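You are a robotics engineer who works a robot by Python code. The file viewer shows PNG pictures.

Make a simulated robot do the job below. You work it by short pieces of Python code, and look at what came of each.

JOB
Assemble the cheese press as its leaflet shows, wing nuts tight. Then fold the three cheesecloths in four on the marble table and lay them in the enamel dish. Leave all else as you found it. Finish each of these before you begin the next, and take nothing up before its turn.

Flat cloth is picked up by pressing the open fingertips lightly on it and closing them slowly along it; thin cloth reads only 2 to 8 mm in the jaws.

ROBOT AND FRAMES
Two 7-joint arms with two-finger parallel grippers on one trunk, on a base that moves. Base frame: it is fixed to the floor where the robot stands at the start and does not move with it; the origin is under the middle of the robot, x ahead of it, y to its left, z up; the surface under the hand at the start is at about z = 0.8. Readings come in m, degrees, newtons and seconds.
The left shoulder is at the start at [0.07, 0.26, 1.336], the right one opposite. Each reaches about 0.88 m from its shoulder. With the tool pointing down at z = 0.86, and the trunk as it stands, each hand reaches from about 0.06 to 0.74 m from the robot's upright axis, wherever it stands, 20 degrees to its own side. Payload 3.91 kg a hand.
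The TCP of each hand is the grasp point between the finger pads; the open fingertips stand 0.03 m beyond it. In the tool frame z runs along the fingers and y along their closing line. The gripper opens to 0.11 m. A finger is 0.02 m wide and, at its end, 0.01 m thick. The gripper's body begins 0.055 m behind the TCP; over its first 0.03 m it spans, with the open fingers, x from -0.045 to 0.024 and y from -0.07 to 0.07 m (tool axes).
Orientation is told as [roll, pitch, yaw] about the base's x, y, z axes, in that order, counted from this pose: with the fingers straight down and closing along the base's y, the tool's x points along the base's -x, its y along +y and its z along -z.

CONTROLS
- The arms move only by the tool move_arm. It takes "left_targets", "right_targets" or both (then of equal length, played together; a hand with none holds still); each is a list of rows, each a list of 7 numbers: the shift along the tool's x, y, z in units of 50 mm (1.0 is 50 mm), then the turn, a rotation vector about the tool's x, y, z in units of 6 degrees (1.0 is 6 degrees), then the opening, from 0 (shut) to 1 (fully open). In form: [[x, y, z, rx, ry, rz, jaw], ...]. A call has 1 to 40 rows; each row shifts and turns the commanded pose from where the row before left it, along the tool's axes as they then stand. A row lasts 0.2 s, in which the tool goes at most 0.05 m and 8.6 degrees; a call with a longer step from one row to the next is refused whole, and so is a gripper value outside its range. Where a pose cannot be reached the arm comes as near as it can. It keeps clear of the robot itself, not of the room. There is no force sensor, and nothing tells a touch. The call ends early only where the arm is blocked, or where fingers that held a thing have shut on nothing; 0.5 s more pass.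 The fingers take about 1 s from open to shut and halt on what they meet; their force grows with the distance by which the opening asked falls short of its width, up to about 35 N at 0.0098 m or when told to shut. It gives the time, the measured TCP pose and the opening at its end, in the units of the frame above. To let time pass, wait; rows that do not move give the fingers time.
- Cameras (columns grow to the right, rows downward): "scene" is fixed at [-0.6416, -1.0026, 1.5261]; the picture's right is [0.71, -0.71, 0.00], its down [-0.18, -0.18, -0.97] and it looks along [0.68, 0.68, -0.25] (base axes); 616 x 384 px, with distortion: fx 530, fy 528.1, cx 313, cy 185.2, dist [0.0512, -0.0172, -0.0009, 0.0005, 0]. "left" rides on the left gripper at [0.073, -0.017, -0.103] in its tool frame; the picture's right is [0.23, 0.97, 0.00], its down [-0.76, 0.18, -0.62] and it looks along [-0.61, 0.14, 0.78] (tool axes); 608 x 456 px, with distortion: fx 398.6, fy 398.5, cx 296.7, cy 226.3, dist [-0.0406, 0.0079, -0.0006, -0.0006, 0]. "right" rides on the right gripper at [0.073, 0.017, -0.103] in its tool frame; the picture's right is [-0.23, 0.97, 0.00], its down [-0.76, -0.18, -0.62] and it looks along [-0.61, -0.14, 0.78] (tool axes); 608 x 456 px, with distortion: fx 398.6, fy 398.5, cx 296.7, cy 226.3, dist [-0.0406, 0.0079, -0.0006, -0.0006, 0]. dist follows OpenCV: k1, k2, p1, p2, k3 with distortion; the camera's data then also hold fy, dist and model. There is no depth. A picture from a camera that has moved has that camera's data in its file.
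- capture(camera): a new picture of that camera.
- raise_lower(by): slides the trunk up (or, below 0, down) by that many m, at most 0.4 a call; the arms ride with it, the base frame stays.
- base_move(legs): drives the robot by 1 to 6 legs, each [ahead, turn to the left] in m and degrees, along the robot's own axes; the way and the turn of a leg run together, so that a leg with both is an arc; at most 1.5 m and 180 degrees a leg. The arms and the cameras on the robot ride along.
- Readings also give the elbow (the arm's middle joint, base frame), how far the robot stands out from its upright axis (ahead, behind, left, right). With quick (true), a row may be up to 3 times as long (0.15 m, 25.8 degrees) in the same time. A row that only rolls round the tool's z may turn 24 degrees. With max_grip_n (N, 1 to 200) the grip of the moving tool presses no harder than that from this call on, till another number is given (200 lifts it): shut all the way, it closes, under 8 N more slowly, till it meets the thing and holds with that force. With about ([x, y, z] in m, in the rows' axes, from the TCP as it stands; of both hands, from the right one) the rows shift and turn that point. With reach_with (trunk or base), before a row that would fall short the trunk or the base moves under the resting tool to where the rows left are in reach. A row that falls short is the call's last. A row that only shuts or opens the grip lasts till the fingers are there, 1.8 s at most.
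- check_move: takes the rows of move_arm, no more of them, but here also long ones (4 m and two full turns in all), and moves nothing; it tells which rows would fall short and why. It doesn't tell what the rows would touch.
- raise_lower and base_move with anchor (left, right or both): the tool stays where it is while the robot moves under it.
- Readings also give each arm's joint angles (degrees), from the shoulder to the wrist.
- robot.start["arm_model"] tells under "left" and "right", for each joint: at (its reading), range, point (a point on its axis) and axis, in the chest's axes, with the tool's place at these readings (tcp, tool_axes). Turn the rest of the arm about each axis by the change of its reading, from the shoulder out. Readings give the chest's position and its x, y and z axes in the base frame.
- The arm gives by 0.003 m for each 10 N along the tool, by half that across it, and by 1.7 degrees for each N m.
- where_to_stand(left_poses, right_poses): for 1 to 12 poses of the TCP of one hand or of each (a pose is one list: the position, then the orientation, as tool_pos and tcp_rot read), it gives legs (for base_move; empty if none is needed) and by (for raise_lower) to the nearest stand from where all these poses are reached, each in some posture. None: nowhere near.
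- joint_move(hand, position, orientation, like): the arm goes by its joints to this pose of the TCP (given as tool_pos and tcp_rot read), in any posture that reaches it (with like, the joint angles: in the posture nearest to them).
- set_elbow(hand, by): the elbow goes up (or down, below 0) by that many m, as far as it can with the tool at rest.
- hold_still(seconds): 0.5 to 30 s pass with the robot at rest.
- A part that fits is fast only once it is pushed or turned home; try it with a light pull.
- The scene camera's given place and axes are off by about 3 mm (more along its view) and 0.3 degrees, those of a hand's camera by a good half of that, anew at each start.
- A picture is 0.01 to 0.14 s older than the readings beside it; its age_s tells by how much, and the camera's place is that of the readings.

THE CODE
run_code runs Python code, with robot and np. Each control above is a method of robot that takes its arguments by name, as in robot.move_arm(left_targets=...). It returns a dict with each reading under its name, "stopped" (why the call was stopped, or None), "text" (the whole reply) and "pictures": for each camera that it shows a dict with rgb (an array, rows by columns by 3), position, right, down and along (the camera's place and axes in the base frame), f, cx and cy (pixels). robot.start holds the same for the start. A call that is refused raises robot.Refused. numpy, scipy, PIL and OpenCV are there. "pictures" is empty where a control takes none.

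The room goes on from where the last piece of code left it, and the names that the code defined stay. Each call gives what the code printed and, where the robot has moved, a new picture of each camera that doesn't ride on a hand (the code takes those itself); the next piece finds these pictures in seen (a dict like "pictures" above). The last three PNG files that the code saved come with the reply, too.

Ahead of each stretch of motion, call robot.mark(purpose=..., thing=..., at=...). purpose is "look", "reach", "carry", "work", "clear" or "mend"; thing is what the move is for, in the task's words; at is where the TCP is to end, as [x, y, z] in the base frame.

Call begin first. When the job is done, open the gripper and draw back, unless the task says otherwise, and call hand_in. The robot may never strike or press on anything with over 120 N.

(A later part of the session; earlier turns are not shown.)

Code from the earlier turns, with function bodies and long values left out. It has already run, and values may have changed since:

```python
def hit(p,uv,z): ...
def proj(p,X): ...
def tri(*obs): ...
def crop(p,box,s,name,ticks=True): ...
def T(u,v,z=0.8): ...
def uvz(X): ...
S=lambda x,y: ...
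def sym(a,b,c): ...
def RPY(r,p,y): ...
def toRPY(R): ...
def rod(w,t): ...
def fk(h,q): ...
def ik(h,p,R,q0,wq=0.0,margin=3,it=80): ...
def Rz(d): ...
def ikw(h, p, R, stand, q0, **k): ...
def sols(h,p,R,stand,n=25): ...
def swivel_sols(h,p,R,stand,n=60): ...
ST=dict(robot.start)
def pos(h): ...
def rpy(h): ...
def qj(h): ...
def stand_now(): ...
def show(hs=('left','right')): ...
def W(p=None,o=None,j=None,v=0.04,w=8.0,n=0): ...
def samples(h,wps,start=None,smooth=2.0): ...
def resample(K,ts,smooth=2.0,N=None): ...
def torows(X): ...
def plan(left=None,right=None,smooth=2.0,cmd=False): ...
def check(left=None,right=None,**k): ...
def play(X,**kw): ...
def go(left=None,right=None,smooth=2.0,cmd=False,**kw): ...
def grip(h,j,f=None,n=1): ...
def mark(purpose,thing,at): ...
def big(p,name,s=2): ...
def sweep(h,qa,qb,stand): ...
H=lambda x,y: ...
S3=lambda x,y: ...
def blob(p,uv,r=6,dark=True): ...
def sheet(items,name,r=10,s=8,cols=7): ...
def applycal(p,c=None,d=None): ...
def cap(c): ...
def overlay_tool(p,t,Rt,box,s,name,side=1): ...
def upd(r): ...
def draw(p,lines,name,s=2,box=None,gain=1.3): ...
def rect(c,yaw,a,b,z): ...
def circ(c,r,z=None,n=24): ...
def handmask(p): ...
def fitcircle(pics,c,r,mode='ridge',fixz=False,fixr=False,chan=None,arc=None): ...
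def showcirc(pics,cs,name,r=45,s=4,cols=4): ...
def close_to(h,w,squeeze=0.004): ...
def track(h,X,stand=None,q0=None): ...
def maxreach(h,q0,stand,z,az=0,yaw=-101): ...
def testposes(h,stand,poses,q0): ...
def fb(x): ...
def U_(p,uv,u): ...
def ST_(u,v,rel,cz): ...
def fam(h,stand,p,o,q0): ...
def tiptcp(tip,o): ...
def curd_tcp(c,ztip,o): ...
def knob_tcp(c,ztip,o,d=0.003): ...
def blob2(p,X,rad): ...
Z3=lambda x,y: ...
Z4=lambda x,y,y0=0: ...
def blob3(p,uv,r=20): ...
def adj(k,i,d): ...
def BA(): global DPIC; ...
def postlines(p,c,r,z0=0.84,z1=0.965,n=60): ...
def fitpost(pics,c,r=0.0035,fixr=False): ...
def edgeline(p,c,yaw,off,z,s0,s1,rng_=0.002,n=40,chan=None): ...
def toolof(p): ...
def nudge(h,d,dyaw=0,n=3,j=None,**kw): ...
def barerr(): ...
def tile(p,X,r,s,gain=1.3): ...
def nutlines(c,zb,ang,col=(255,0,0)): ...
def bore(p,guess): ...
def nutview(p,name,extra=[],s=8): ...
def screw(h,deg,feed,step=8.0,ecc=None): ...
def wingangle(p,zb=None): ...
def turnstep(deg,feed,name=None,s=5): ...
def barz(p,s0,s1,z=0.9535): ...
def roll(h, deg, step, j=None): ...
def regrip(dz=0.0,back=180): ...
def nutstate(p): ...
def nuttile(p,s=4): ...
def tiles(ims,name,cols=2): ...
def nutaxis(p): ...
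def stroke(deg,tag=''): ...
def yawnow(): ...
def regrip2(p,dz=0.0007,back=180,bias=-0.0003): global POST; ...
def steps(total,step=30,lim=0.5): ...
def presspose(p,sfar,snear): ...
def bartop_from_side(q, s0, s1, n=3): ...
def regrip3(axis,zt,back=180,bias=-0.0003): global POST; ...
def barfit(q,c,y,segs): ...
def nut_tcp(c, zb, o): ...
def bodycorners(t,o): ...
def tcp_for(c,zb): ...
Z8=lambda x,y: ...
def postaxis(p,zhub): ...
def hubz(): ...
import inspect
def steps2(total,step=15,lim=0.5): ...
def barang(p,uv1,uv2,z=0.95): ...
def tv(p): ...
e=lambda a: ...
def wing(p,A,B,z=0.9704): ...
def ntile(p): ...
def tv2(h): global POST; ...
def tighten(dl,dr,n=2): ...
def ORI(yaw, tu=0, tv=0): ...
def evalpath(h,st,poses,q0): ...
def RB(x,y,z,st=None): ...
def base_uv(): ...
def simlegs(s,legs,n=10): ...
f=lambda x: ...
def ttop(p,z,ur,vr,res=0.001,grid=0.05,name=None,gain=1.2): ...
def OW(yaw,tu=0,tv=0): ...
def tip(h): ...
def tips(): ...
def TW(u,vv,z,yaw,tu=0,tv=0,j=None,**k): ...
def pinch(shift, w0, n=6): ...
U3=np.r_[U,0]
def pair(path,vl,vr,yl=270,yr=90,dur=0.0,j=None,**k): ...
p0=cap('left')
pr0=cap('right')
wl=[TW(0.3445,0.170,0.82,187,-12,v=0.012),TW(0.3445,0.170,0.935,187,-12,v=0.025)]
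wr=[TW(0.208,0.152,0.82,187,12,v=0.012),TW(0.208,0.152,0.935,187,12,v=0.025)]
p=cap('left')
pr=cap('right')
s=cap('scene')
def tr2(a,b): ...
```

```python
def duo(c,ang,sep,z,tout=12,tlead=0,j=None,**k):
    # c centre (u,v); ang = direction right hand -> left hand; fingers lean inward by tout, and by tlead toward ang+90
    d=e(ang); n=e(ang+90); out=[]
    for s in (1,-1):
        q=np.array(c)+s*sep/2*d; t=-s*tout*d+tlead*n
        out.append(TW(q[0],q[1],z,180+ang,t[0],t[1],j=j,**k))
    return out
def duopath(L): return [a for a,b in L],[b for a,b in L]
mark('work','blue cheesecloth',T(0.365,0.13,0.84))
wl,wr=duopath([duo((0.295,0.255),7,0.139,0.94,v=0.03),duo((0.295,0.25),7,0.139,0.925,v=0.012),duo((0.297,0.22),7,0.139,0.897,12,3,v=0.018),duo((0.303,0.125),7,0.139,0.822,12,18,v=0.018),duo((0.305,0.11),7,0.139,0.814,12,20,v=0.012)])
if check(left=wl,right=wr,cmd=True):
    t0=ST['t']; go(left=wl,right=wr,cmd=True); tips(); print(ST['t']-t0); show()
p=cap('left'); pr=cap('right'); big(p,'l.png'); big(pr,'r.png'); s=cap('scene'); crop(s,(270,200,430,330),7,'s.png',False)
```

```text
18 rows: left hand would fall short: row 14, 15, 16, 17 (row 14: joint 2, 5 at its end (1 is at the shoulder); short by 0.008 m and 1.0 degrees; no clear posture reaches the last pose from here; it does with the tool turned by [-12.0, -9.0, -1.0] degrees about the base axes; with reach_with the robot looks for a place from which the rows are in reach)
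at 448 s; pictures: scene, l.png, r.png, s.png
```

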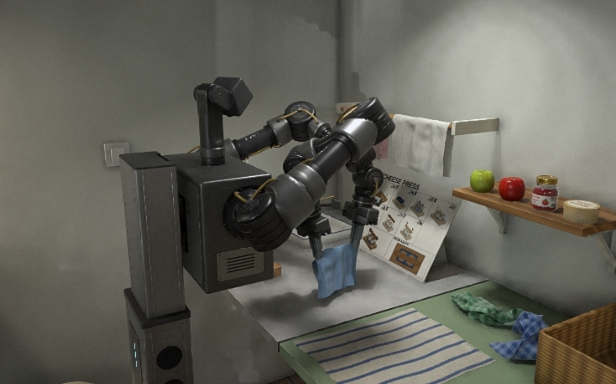

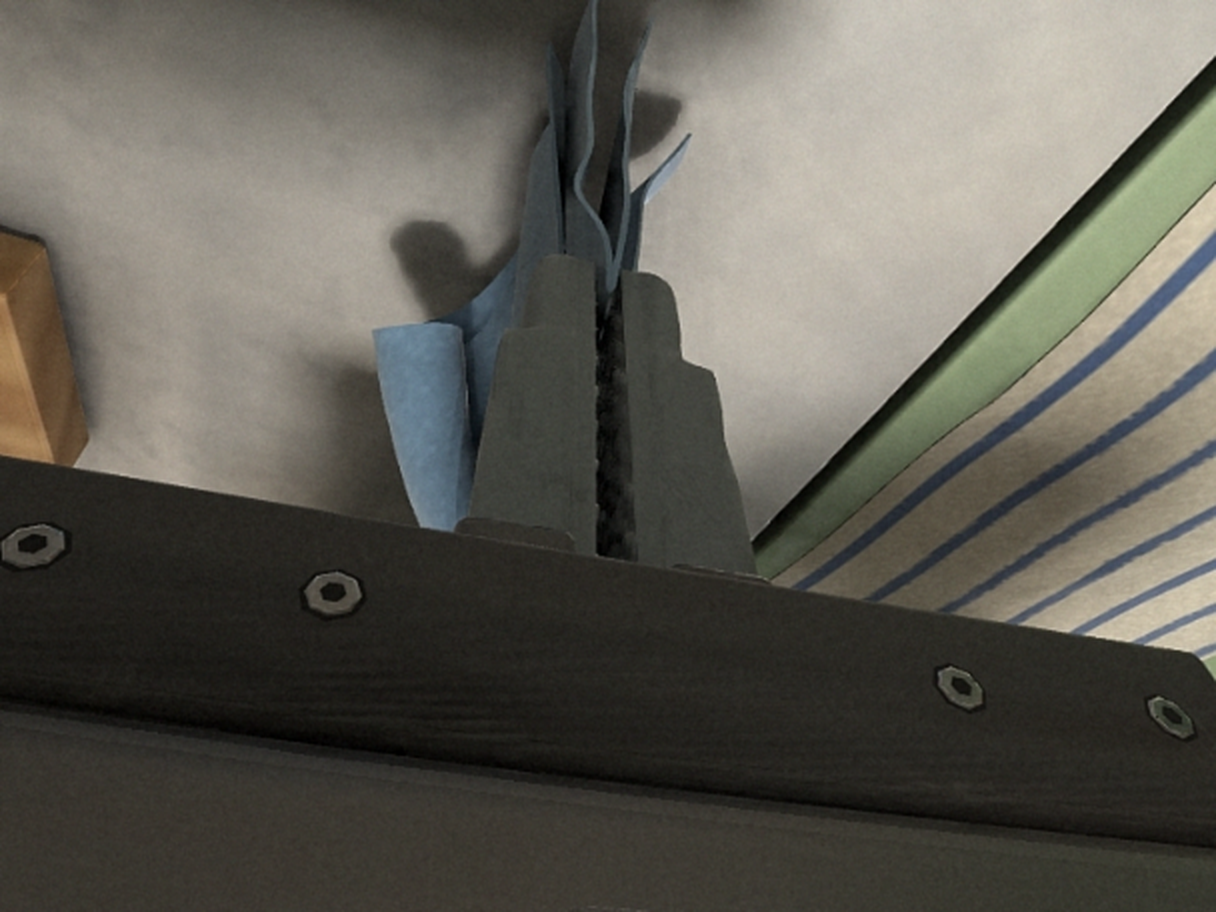

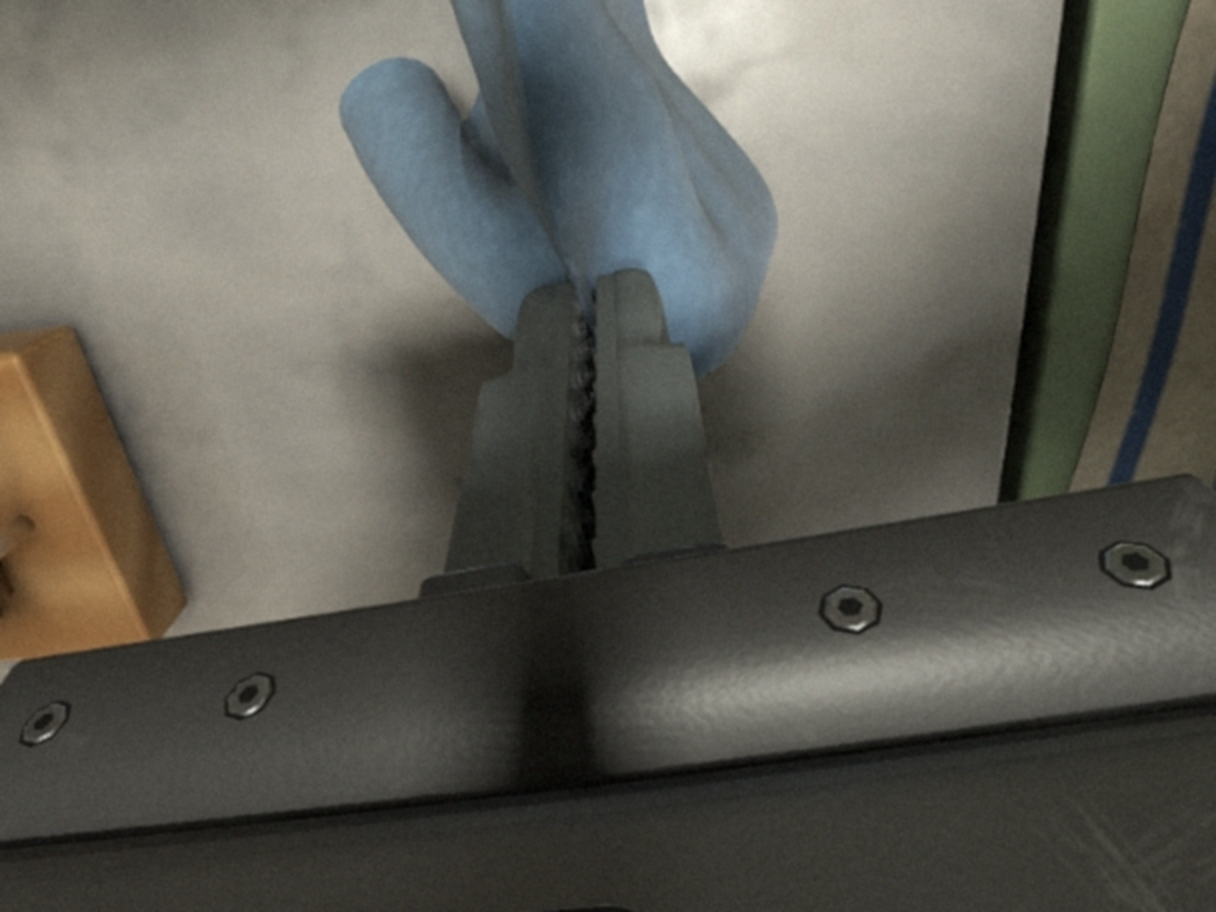

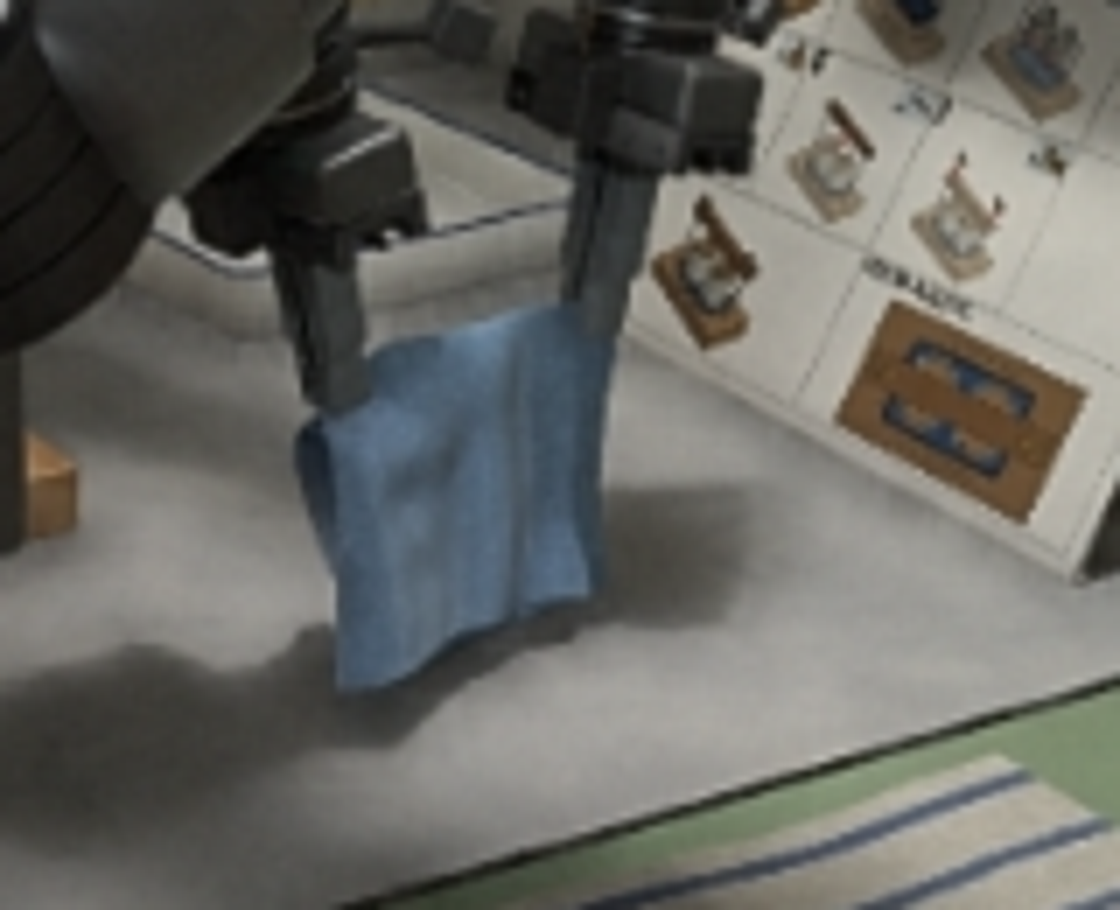

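```python
def laypath(c0,c1,ang,sep,tl=18,h0=0.925):
    c0=np.array(c0); c1=np.array(c1); f=lambda a:c0+(c1-c0)*a
    return [duo(f(-0.03),ang,sep,h0+0.015,v=0.03),duo(f(0),ang,sep,h0,v=0.012),duo(f(0.21),ang,sep,h0-0.028,12,3,v=0.018),duo(f(0.89),ang,sep,0.822,12,tl*0.9,v=0.018),duo(f(1),ang,sep,0.814,12,tl,v=0.012)]
for c0,c1,tl in (((0.315,0.305),(0.32,0.165),18),((0.315,0.305),(0.315,0.165),10),((0.32,0.325),(0.32,0.185),15)):
    wl,wr=duopath(laypath(c0,c1,7,0.139,tl)); print(c0,c1,tl); ok=check(left=wl,right=wr,cmd=True)
    if ok: break
```

```text
(0.315, 0.305) (0.32, 0.165) 18
20 rows: left hand would fall short: row 18, 19 (row 18: joint 2 at its end (1 is at the shoulder); short by 0.008 m and 1.0 degrees; no clear posture reaches the last pose from here; it does with the base 0.1 m ahead and 0.0 to the left; it does with the tool turned by [-2.0, -14.0, -5.0] degrees about the base axes; with reach_with the robot looks for a place from which the rows are in reach)
(0.315, 0.305) (0.315, 0.165) 10
20 rows: every row is in reach
at 448 s; pictures: scene
```

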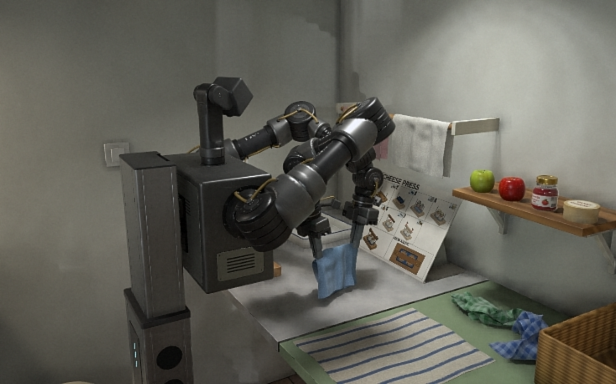

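```python
mark('work','blue cheesecloth',T(0.385,0.17,0.84))
t0=ST['t']; go(left=wl,right=wr,cmd=True); tips(); print(ST['t']-t0); show()
p=cap('left'); pr=cap('right'); big(p,'l.png'); big(pr,'r.png'); s=cap('scene'); crop(s,(270,200,430,330),7,'s.png',False)
```

```text
tips L [0.3853 0.1728 0.8129] R [0.2478 0.1562 0.8145] w 0.0031 0.0031
6.5
t 452.8 stopped None base [0.0662, 0.1228, -15.2] chest z 1.1555
  left [ 0.5725 -0.0238  0.8418] [-10.1 -12.2 173.1] w 0.0031 q [  99.1  -18.7 -131.4   57.4  -68.    41.5   -8.1] elbow uvz [0.28 0.29 1.19]
  right [ 0.4229 -0.0025  0.8434] [-10.2  12.  171. ] w 0.0031 q [ 103.     1.7 -119.7  128.2  -54.3  -21.7   22.8] elbow uvz [ 0.31 -0.07  1.23]
at 453 s; pictures: scene, l.png, r.png, s.png
```

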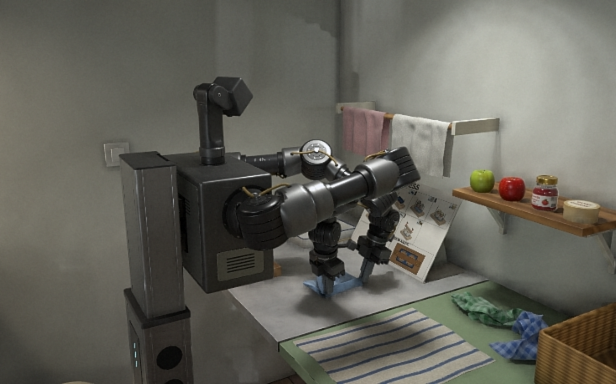

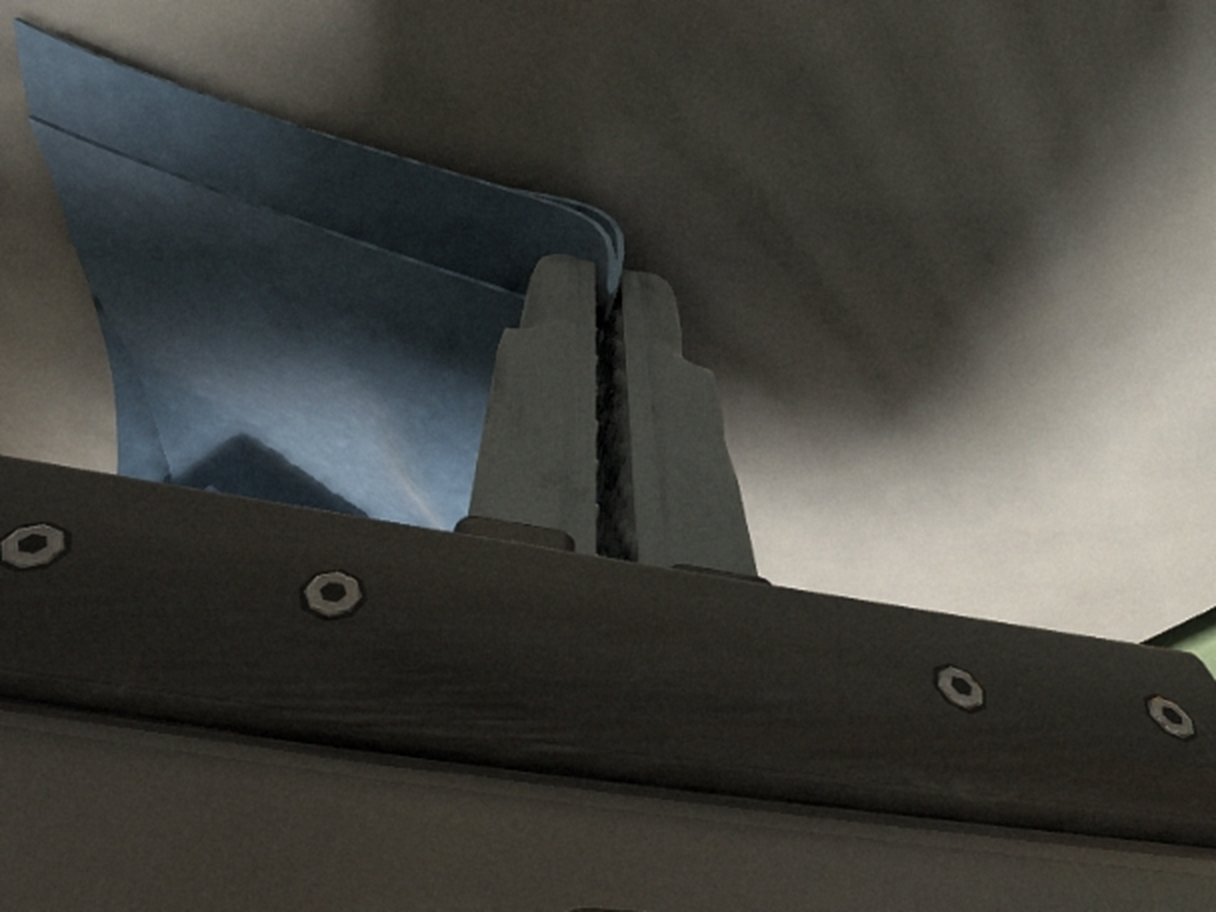

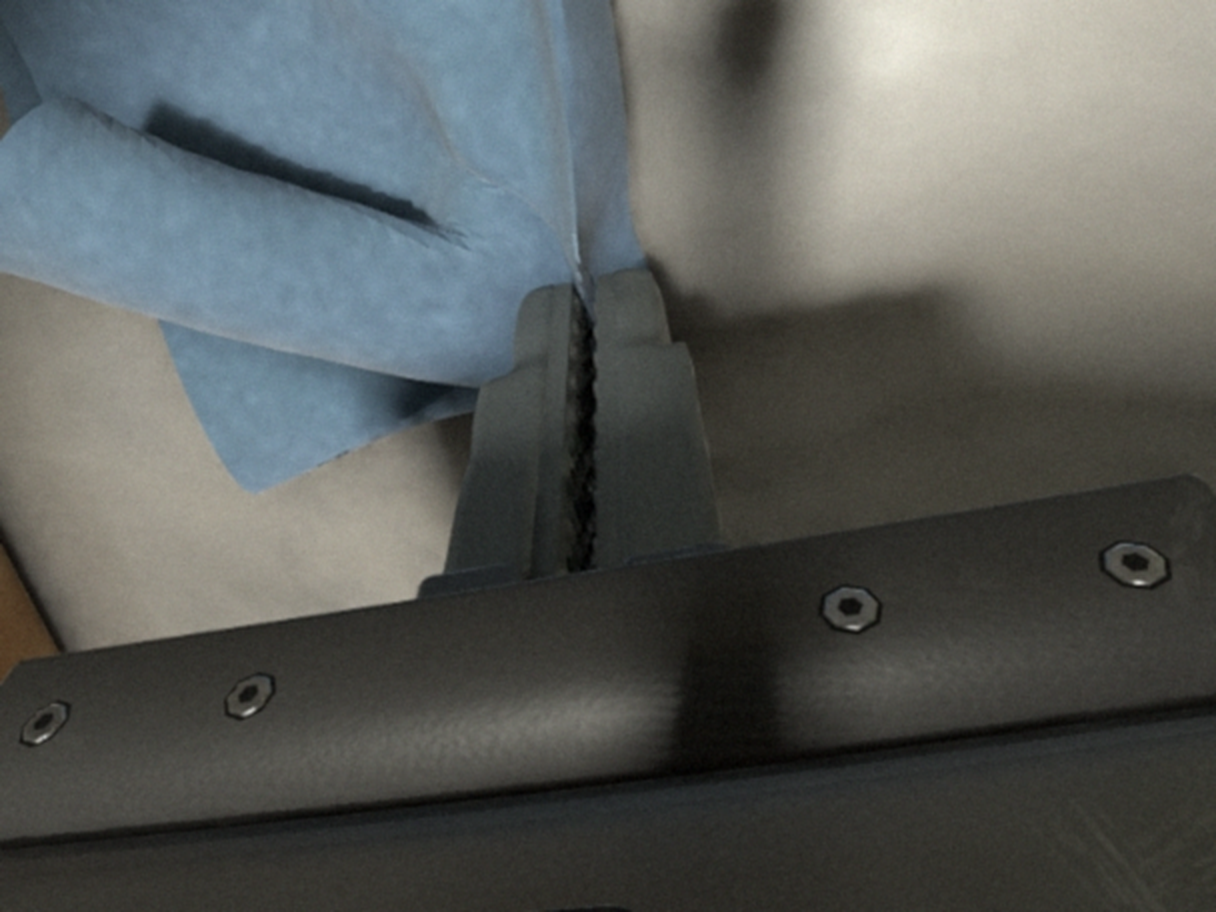

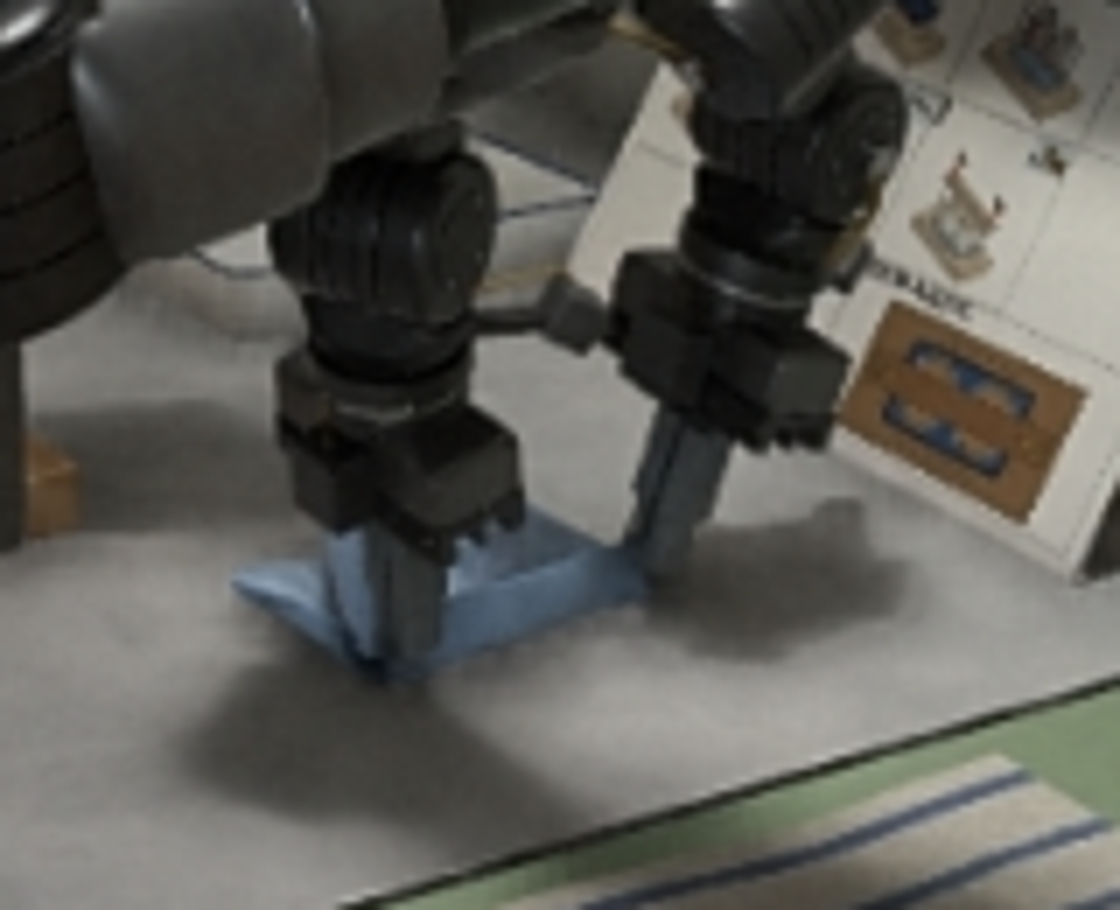

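```python
mark('clear','blue cheesecloth',T(0.24,0.15,0.88))
a,b=duo((0.315,0.165),7,0.139,0.815,12,10,j=0.25,n=2); a2,b2=duo((0.313,0.155),7,0.142,0.86,12,6,j=0.4,v=0.02)
if check(right=[b,b2],cmd=True):
    go(right=[b,b2],cmd=True); tips()
p=cap('left'); pr=cap('right'); big(p,'l.png'); big(pr,'r.png'); s=cap('scene'); crop(s,(270,200,430,330),7,'s.png',False)
```

```text
7 rows: every row is in reach
tips L [0.3857 0.1732 0.813 ] R [0.2433 0.1461 0.8593] w 0.0031 0.0452
at 455 s; pictures: scene, l.png, r.png, s.png
```

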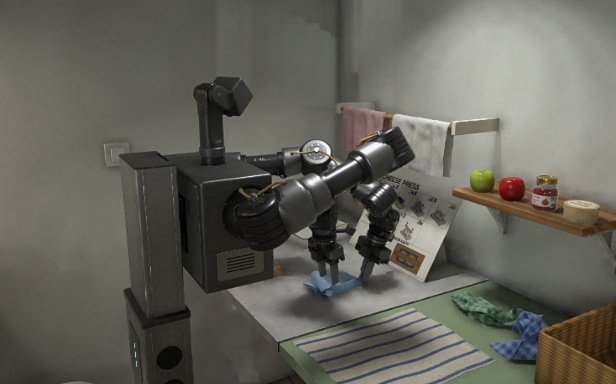

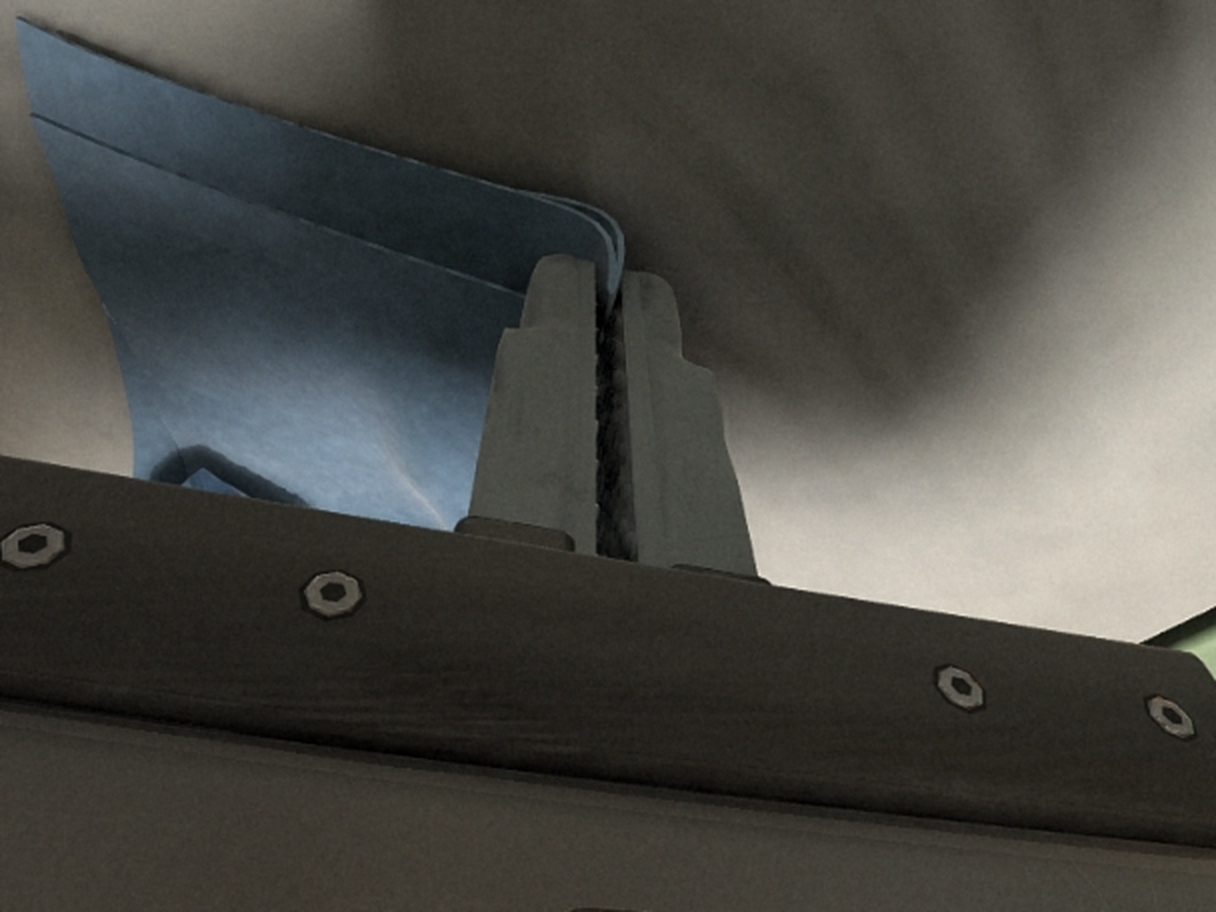

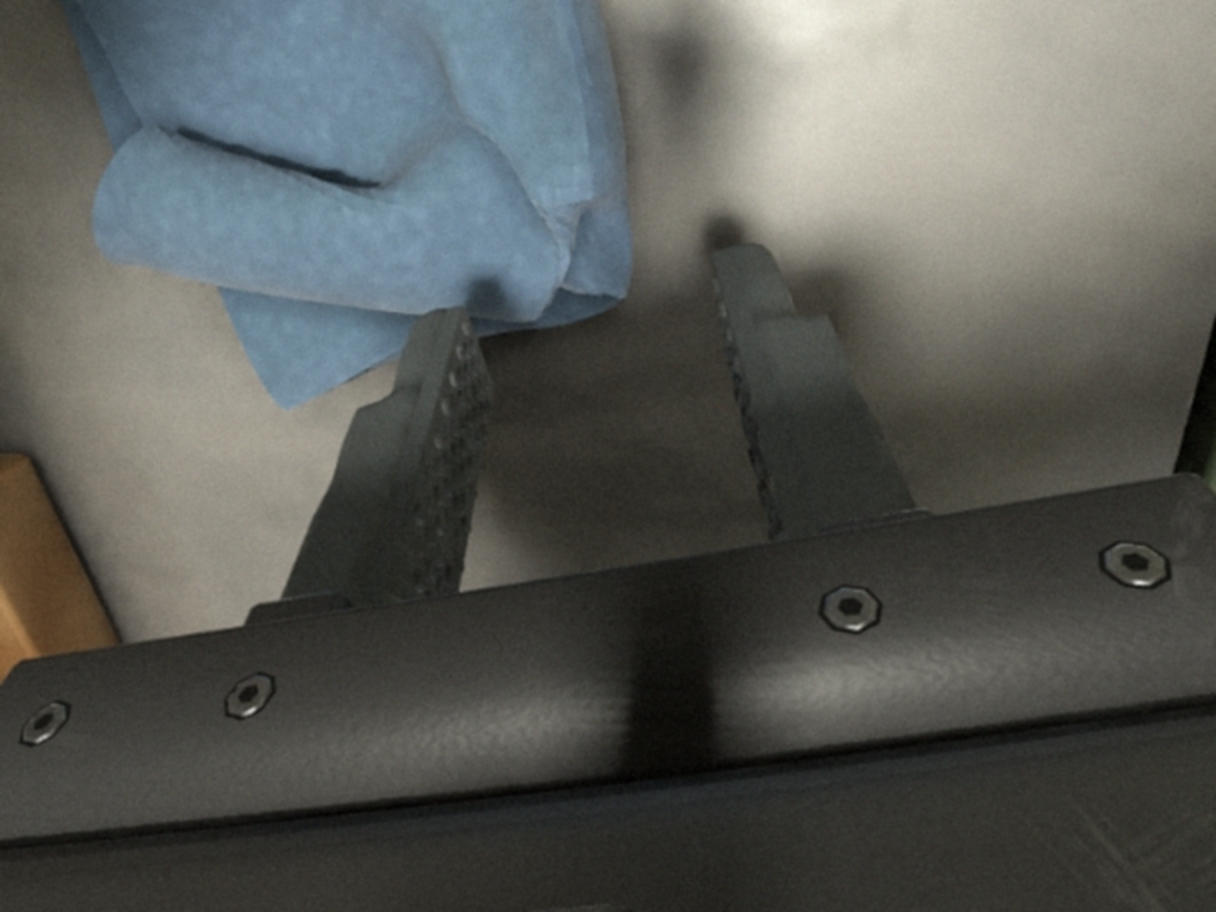

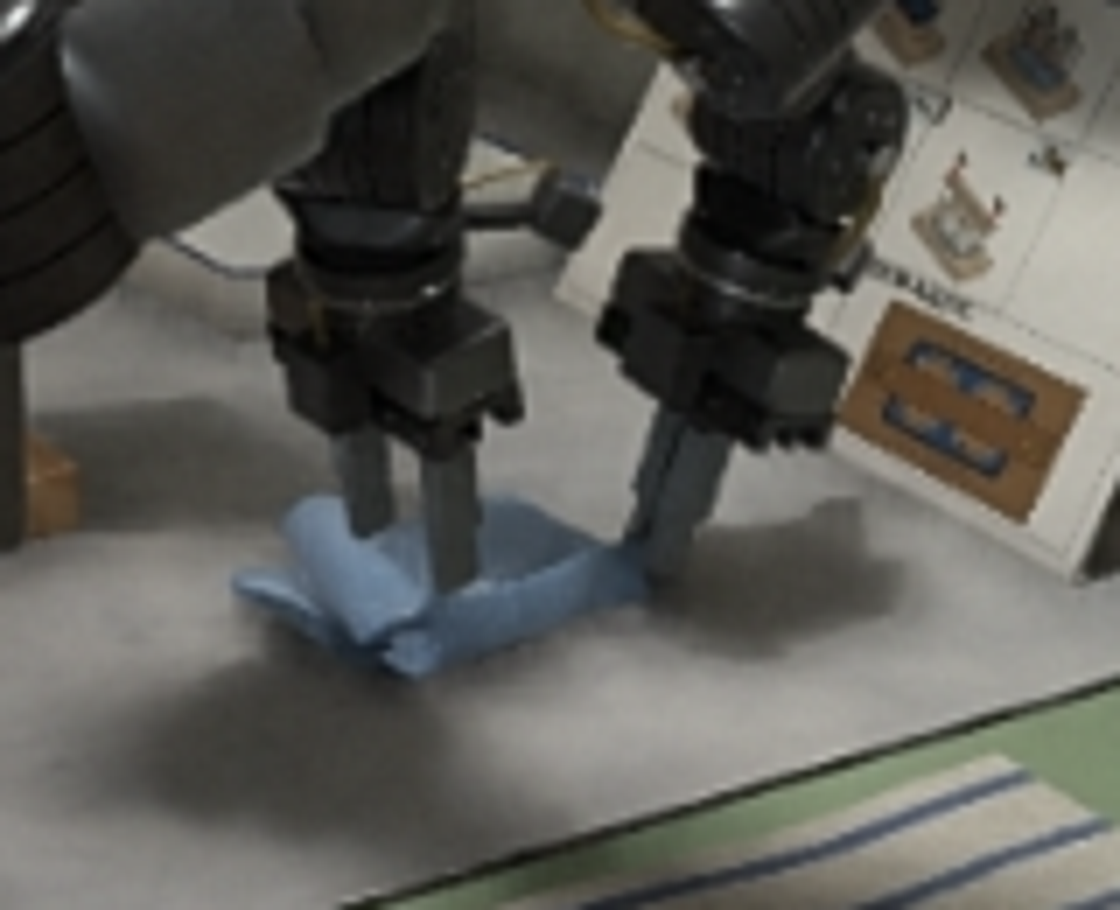

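```python
def SC(x,y,box=(270,200),s=7): return (box[0]+(x+0.5)/s-0.5,box[1]+(y+0.5)/s-0.5)
def t3(*o): X,r=tri(*o); return uvz(X),r
print('A',t3((pr,H(165,128)),(p,H(205,470))))
print('B',t3((pr,H(98,245)),(s,SC(283,522))))
print('top',t3((pr,H(100,180)),(s,SC(310,497))))
print('C',t3((pr,H(288,407)),(s,SC(232,582))))
print('D',t3((pr,H(625,297)),(s,SC(415,675))))
print('E',t3((pr,H(535,320)),(s,SC(362,640))))
print('far corners',uvz(hit(p,H(16,18),0.806)),uvz(hit(p,H(30,117),0.81)))
tiles([ttop(q,0.81,(0.18,0.45),(0.1,0.36),0.0005) for q in (p,pr)],'s.png')
```

```text
A (array([0.2825, 0.2541, 0.8154]), [0.0015, 0.0015])
B (array([0.257 , 0.2812, 0.8211]), [0.0, 0.0])
top (array([0.2704, 0.2714, 0.8307]), [0.0052, 0.0052])
C (array([0.2088, 0.2429, 0.8179]), [0.0001, 0.0001])
D (array([0.2375, 0.1443, 0.8099]), [0.0055, 0.0055])
E (array([0.2309, 0.1693, 0.8157]), [0.0012, 0.0012])
far corners [0.3915 0.2874 0.806 ] [0.3746 0.2856 0.81  ]
at 455 s; pictures: s.png
```

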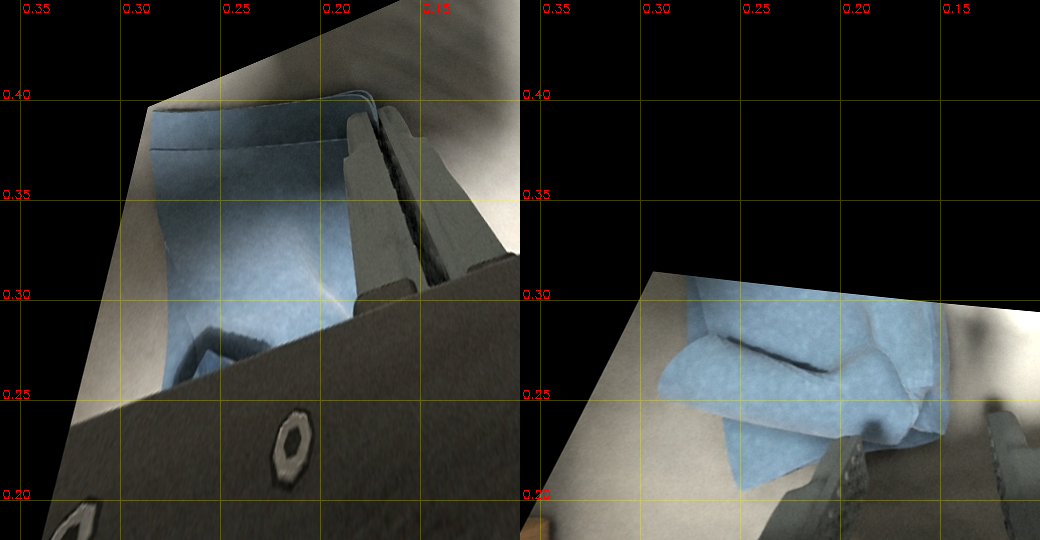

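```python
mark('mend','blue cheesecloth',T(0.262,0.25,0.88))
wr=[TW(0.245,0.20,0.875,230,10,0,j=0.6),TW(0.262,0.248,0.855,277,3,0,j=0.6)]
if check(right=wr,cmd=True):
    go(right=wr,cmd=True); tips(); show(('right',))
pr2=cap('right'); big(pr2,'r.png'); crop(pr,(200,40,340,180),7,'l.png',False)
```

```text
14 rows: right hand would fall short: row 11, 12, 13 (row 11: the arm would meet the robot's body; short by 0.009 m and 8.0 degrees; the last pose is in reach with the trunk moved by 0.05 m; with reach_with the robot looks for a place from which the rows are in reach)
at 455 s; pictures: scene, r.png, l.png
```

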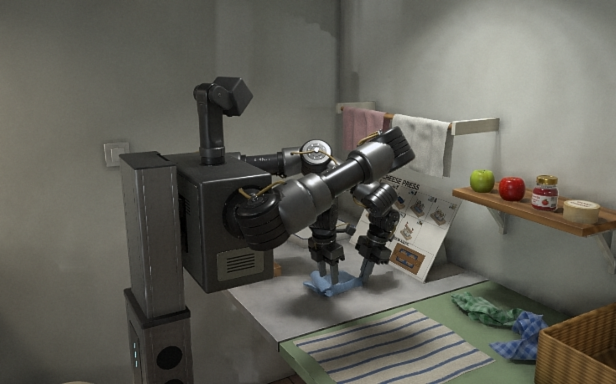

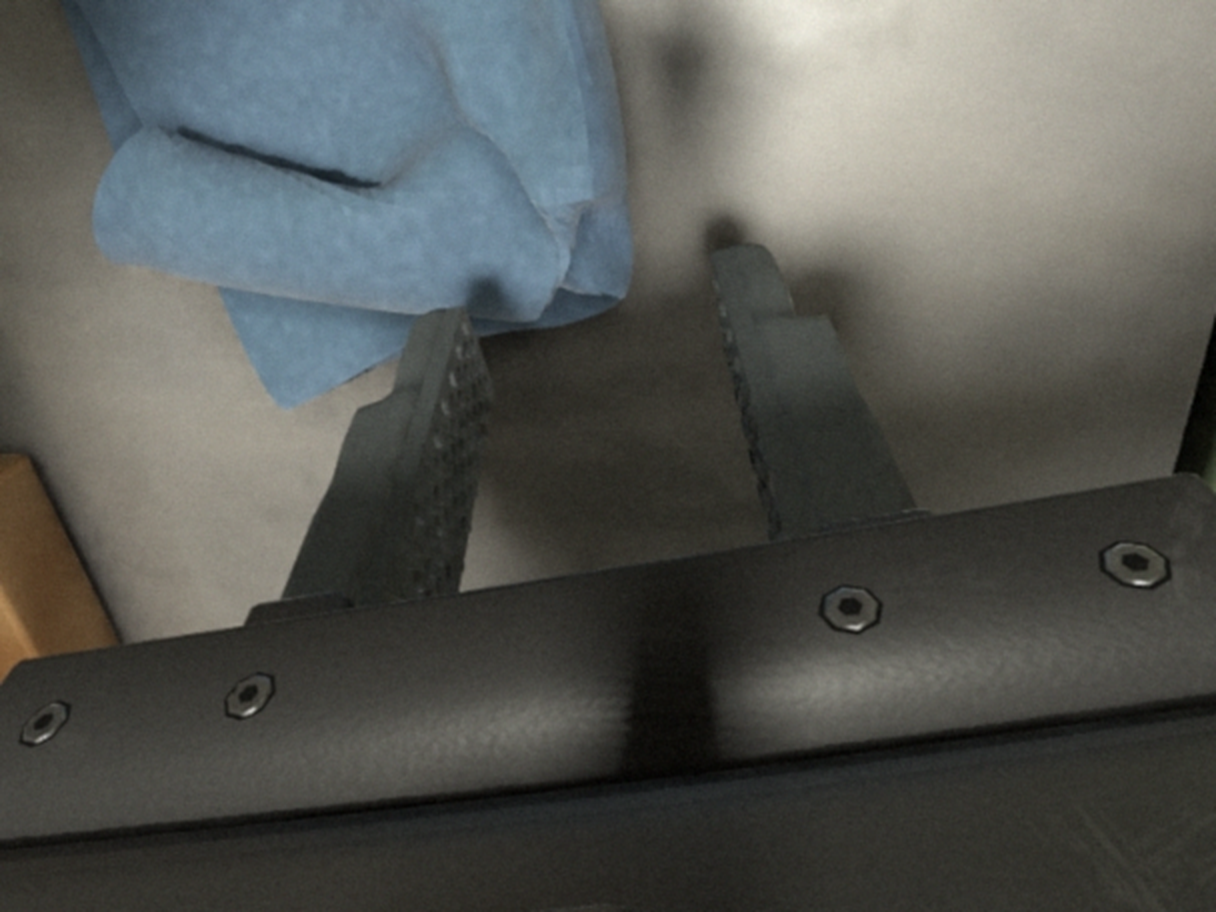

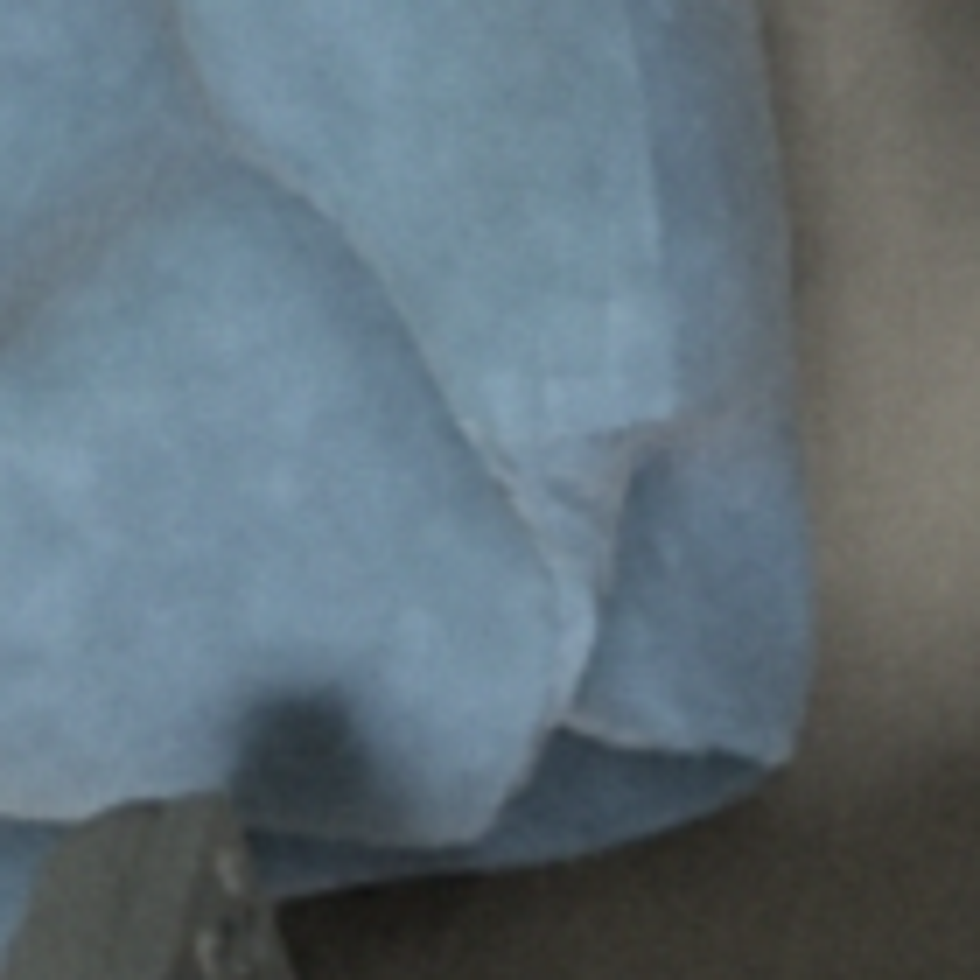

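```python
for tv_,tu_ in ((20,6),(28,6),(28,12)):
    wr=[TW(0.245,0.20,0.872,230,10,tv_*0.6,j=0.6),TW(0.262,0.248,0.85,277,tu_,tv_,j=0.6)]
    full=wr+[TW(0.262,0.248,0.817,277,tu_,tv_,j=0.6),TW(0.19,0.24,0.82,277,tu_,tv_,j=0.6)]
    if check(right=full,cmd=True):
        mark('mend','blue cheesecloth',T(0.262,0.235,0.88))
        go(right=wr,cmd=True); tips(); show(('right',)); break
print(tv_,tu_)
pr2=cap('right'); big(pr2,'r.png'); ttop(pr2,0.815,(0.15,0.42),(0.1,0.36),0.0004,name='l.png');
```

```text
17 rows: every row is in reach
tips L [0.3858 0.173  0.8129] R [0.2636 0.248  0.8489] w 0.0031 0.0663
t 458.1 stopped None base [0.0662, 0.1228, -15.2] chest z 1.1544
  right [0.4634 0.0772 0.877 ] [  8.3  19.1 -96.6] w 0.0663 q [ 105.6   -1.3 -115.5  116.9  -44.4  -10.7  -72.8] elbow uvz [ 0.3  -0.05  1.24]
20 6
at 458 s; pictures: scene, r.png, l.png
```

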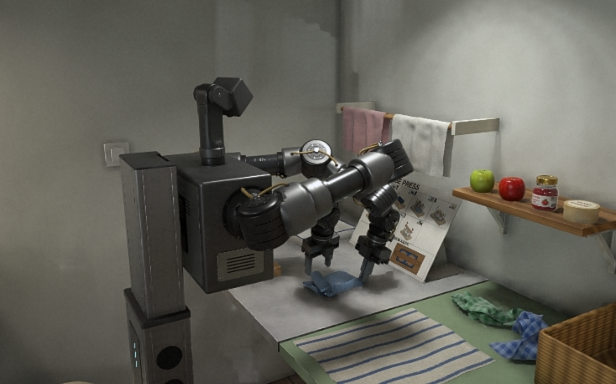

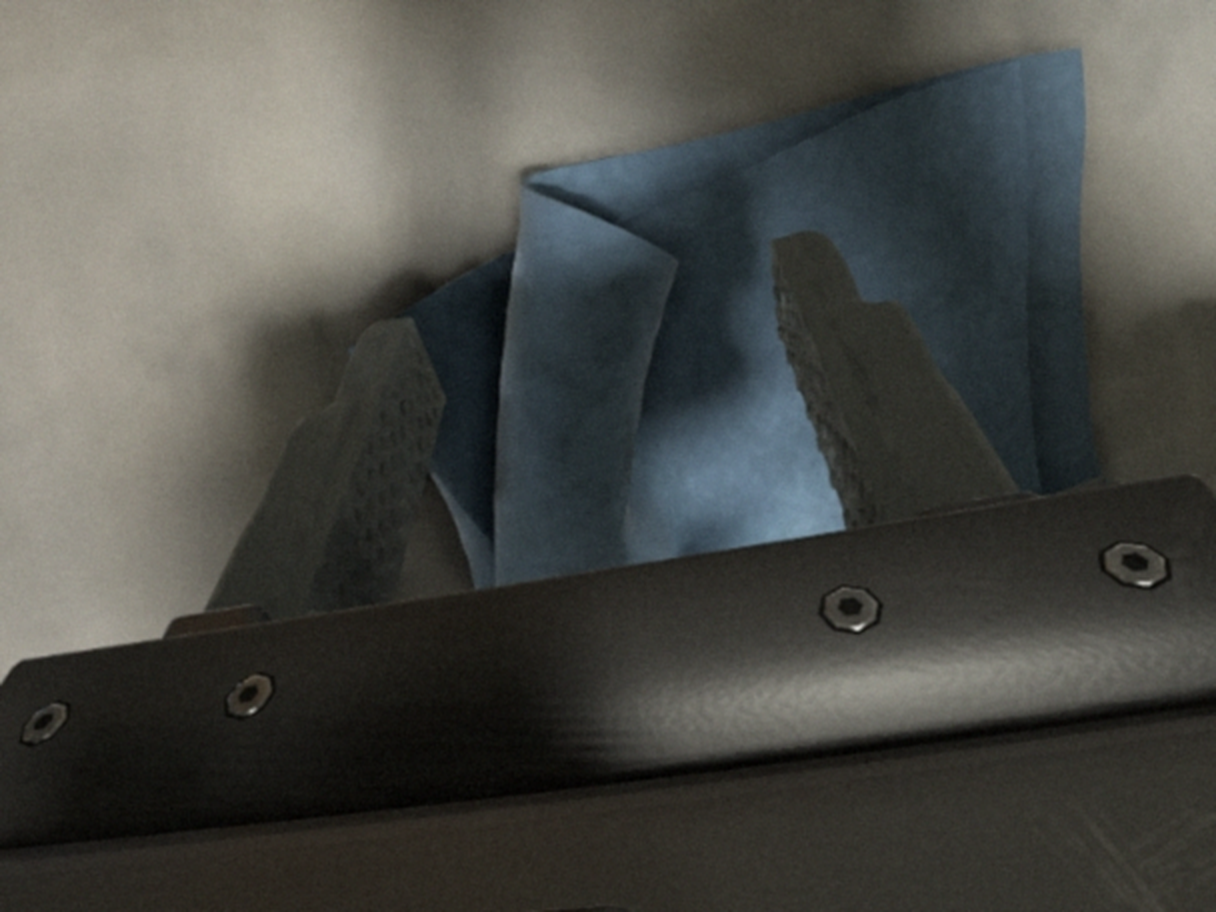

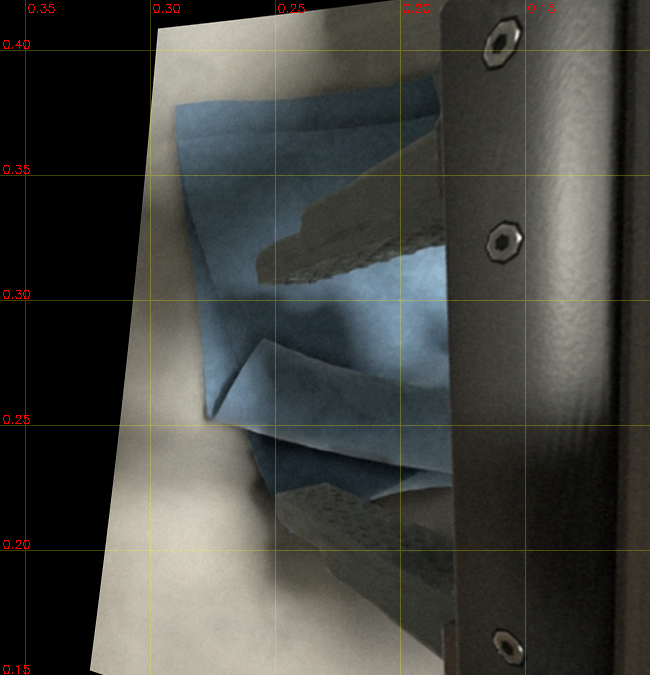

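```python
wr=[TW(0.252,0.238,0.835,270,0,20,j=0.82,n=2),TW(0.252,0.238,0.813,270,0,20,j=0.82,v=0.012),TW(0.215,0.241,0.816,270,0,20,j=0.82,v=0.010),TW(0.175,0.245,0.826,270,0,20,j=0.82,v=0.010),TW(0.185,0.235,0.865,262,3,18,j=0.82,v=0.02)]
if check(right=wr,cmd=True):
    mark('mend','blue cheesecloth',T(0.185,0.225,0.89))
    go(right=wr,cmd=True); tips()
pr2=cap('right'); big(pr2,'r.png'); p=cap('left'); big(p,'l.png'); s=cap('scene'); crop(s,(270,200,430,330),7,'s.png',False)
```

```text
16 rows: every row is in reach
tips L [0.3857 0.1732 0.8129] R [0.1865 0.2351 0.8637] w 0.0031 0.0904
at 462 s; pictures: scene, r.png, l.png, s.png
```

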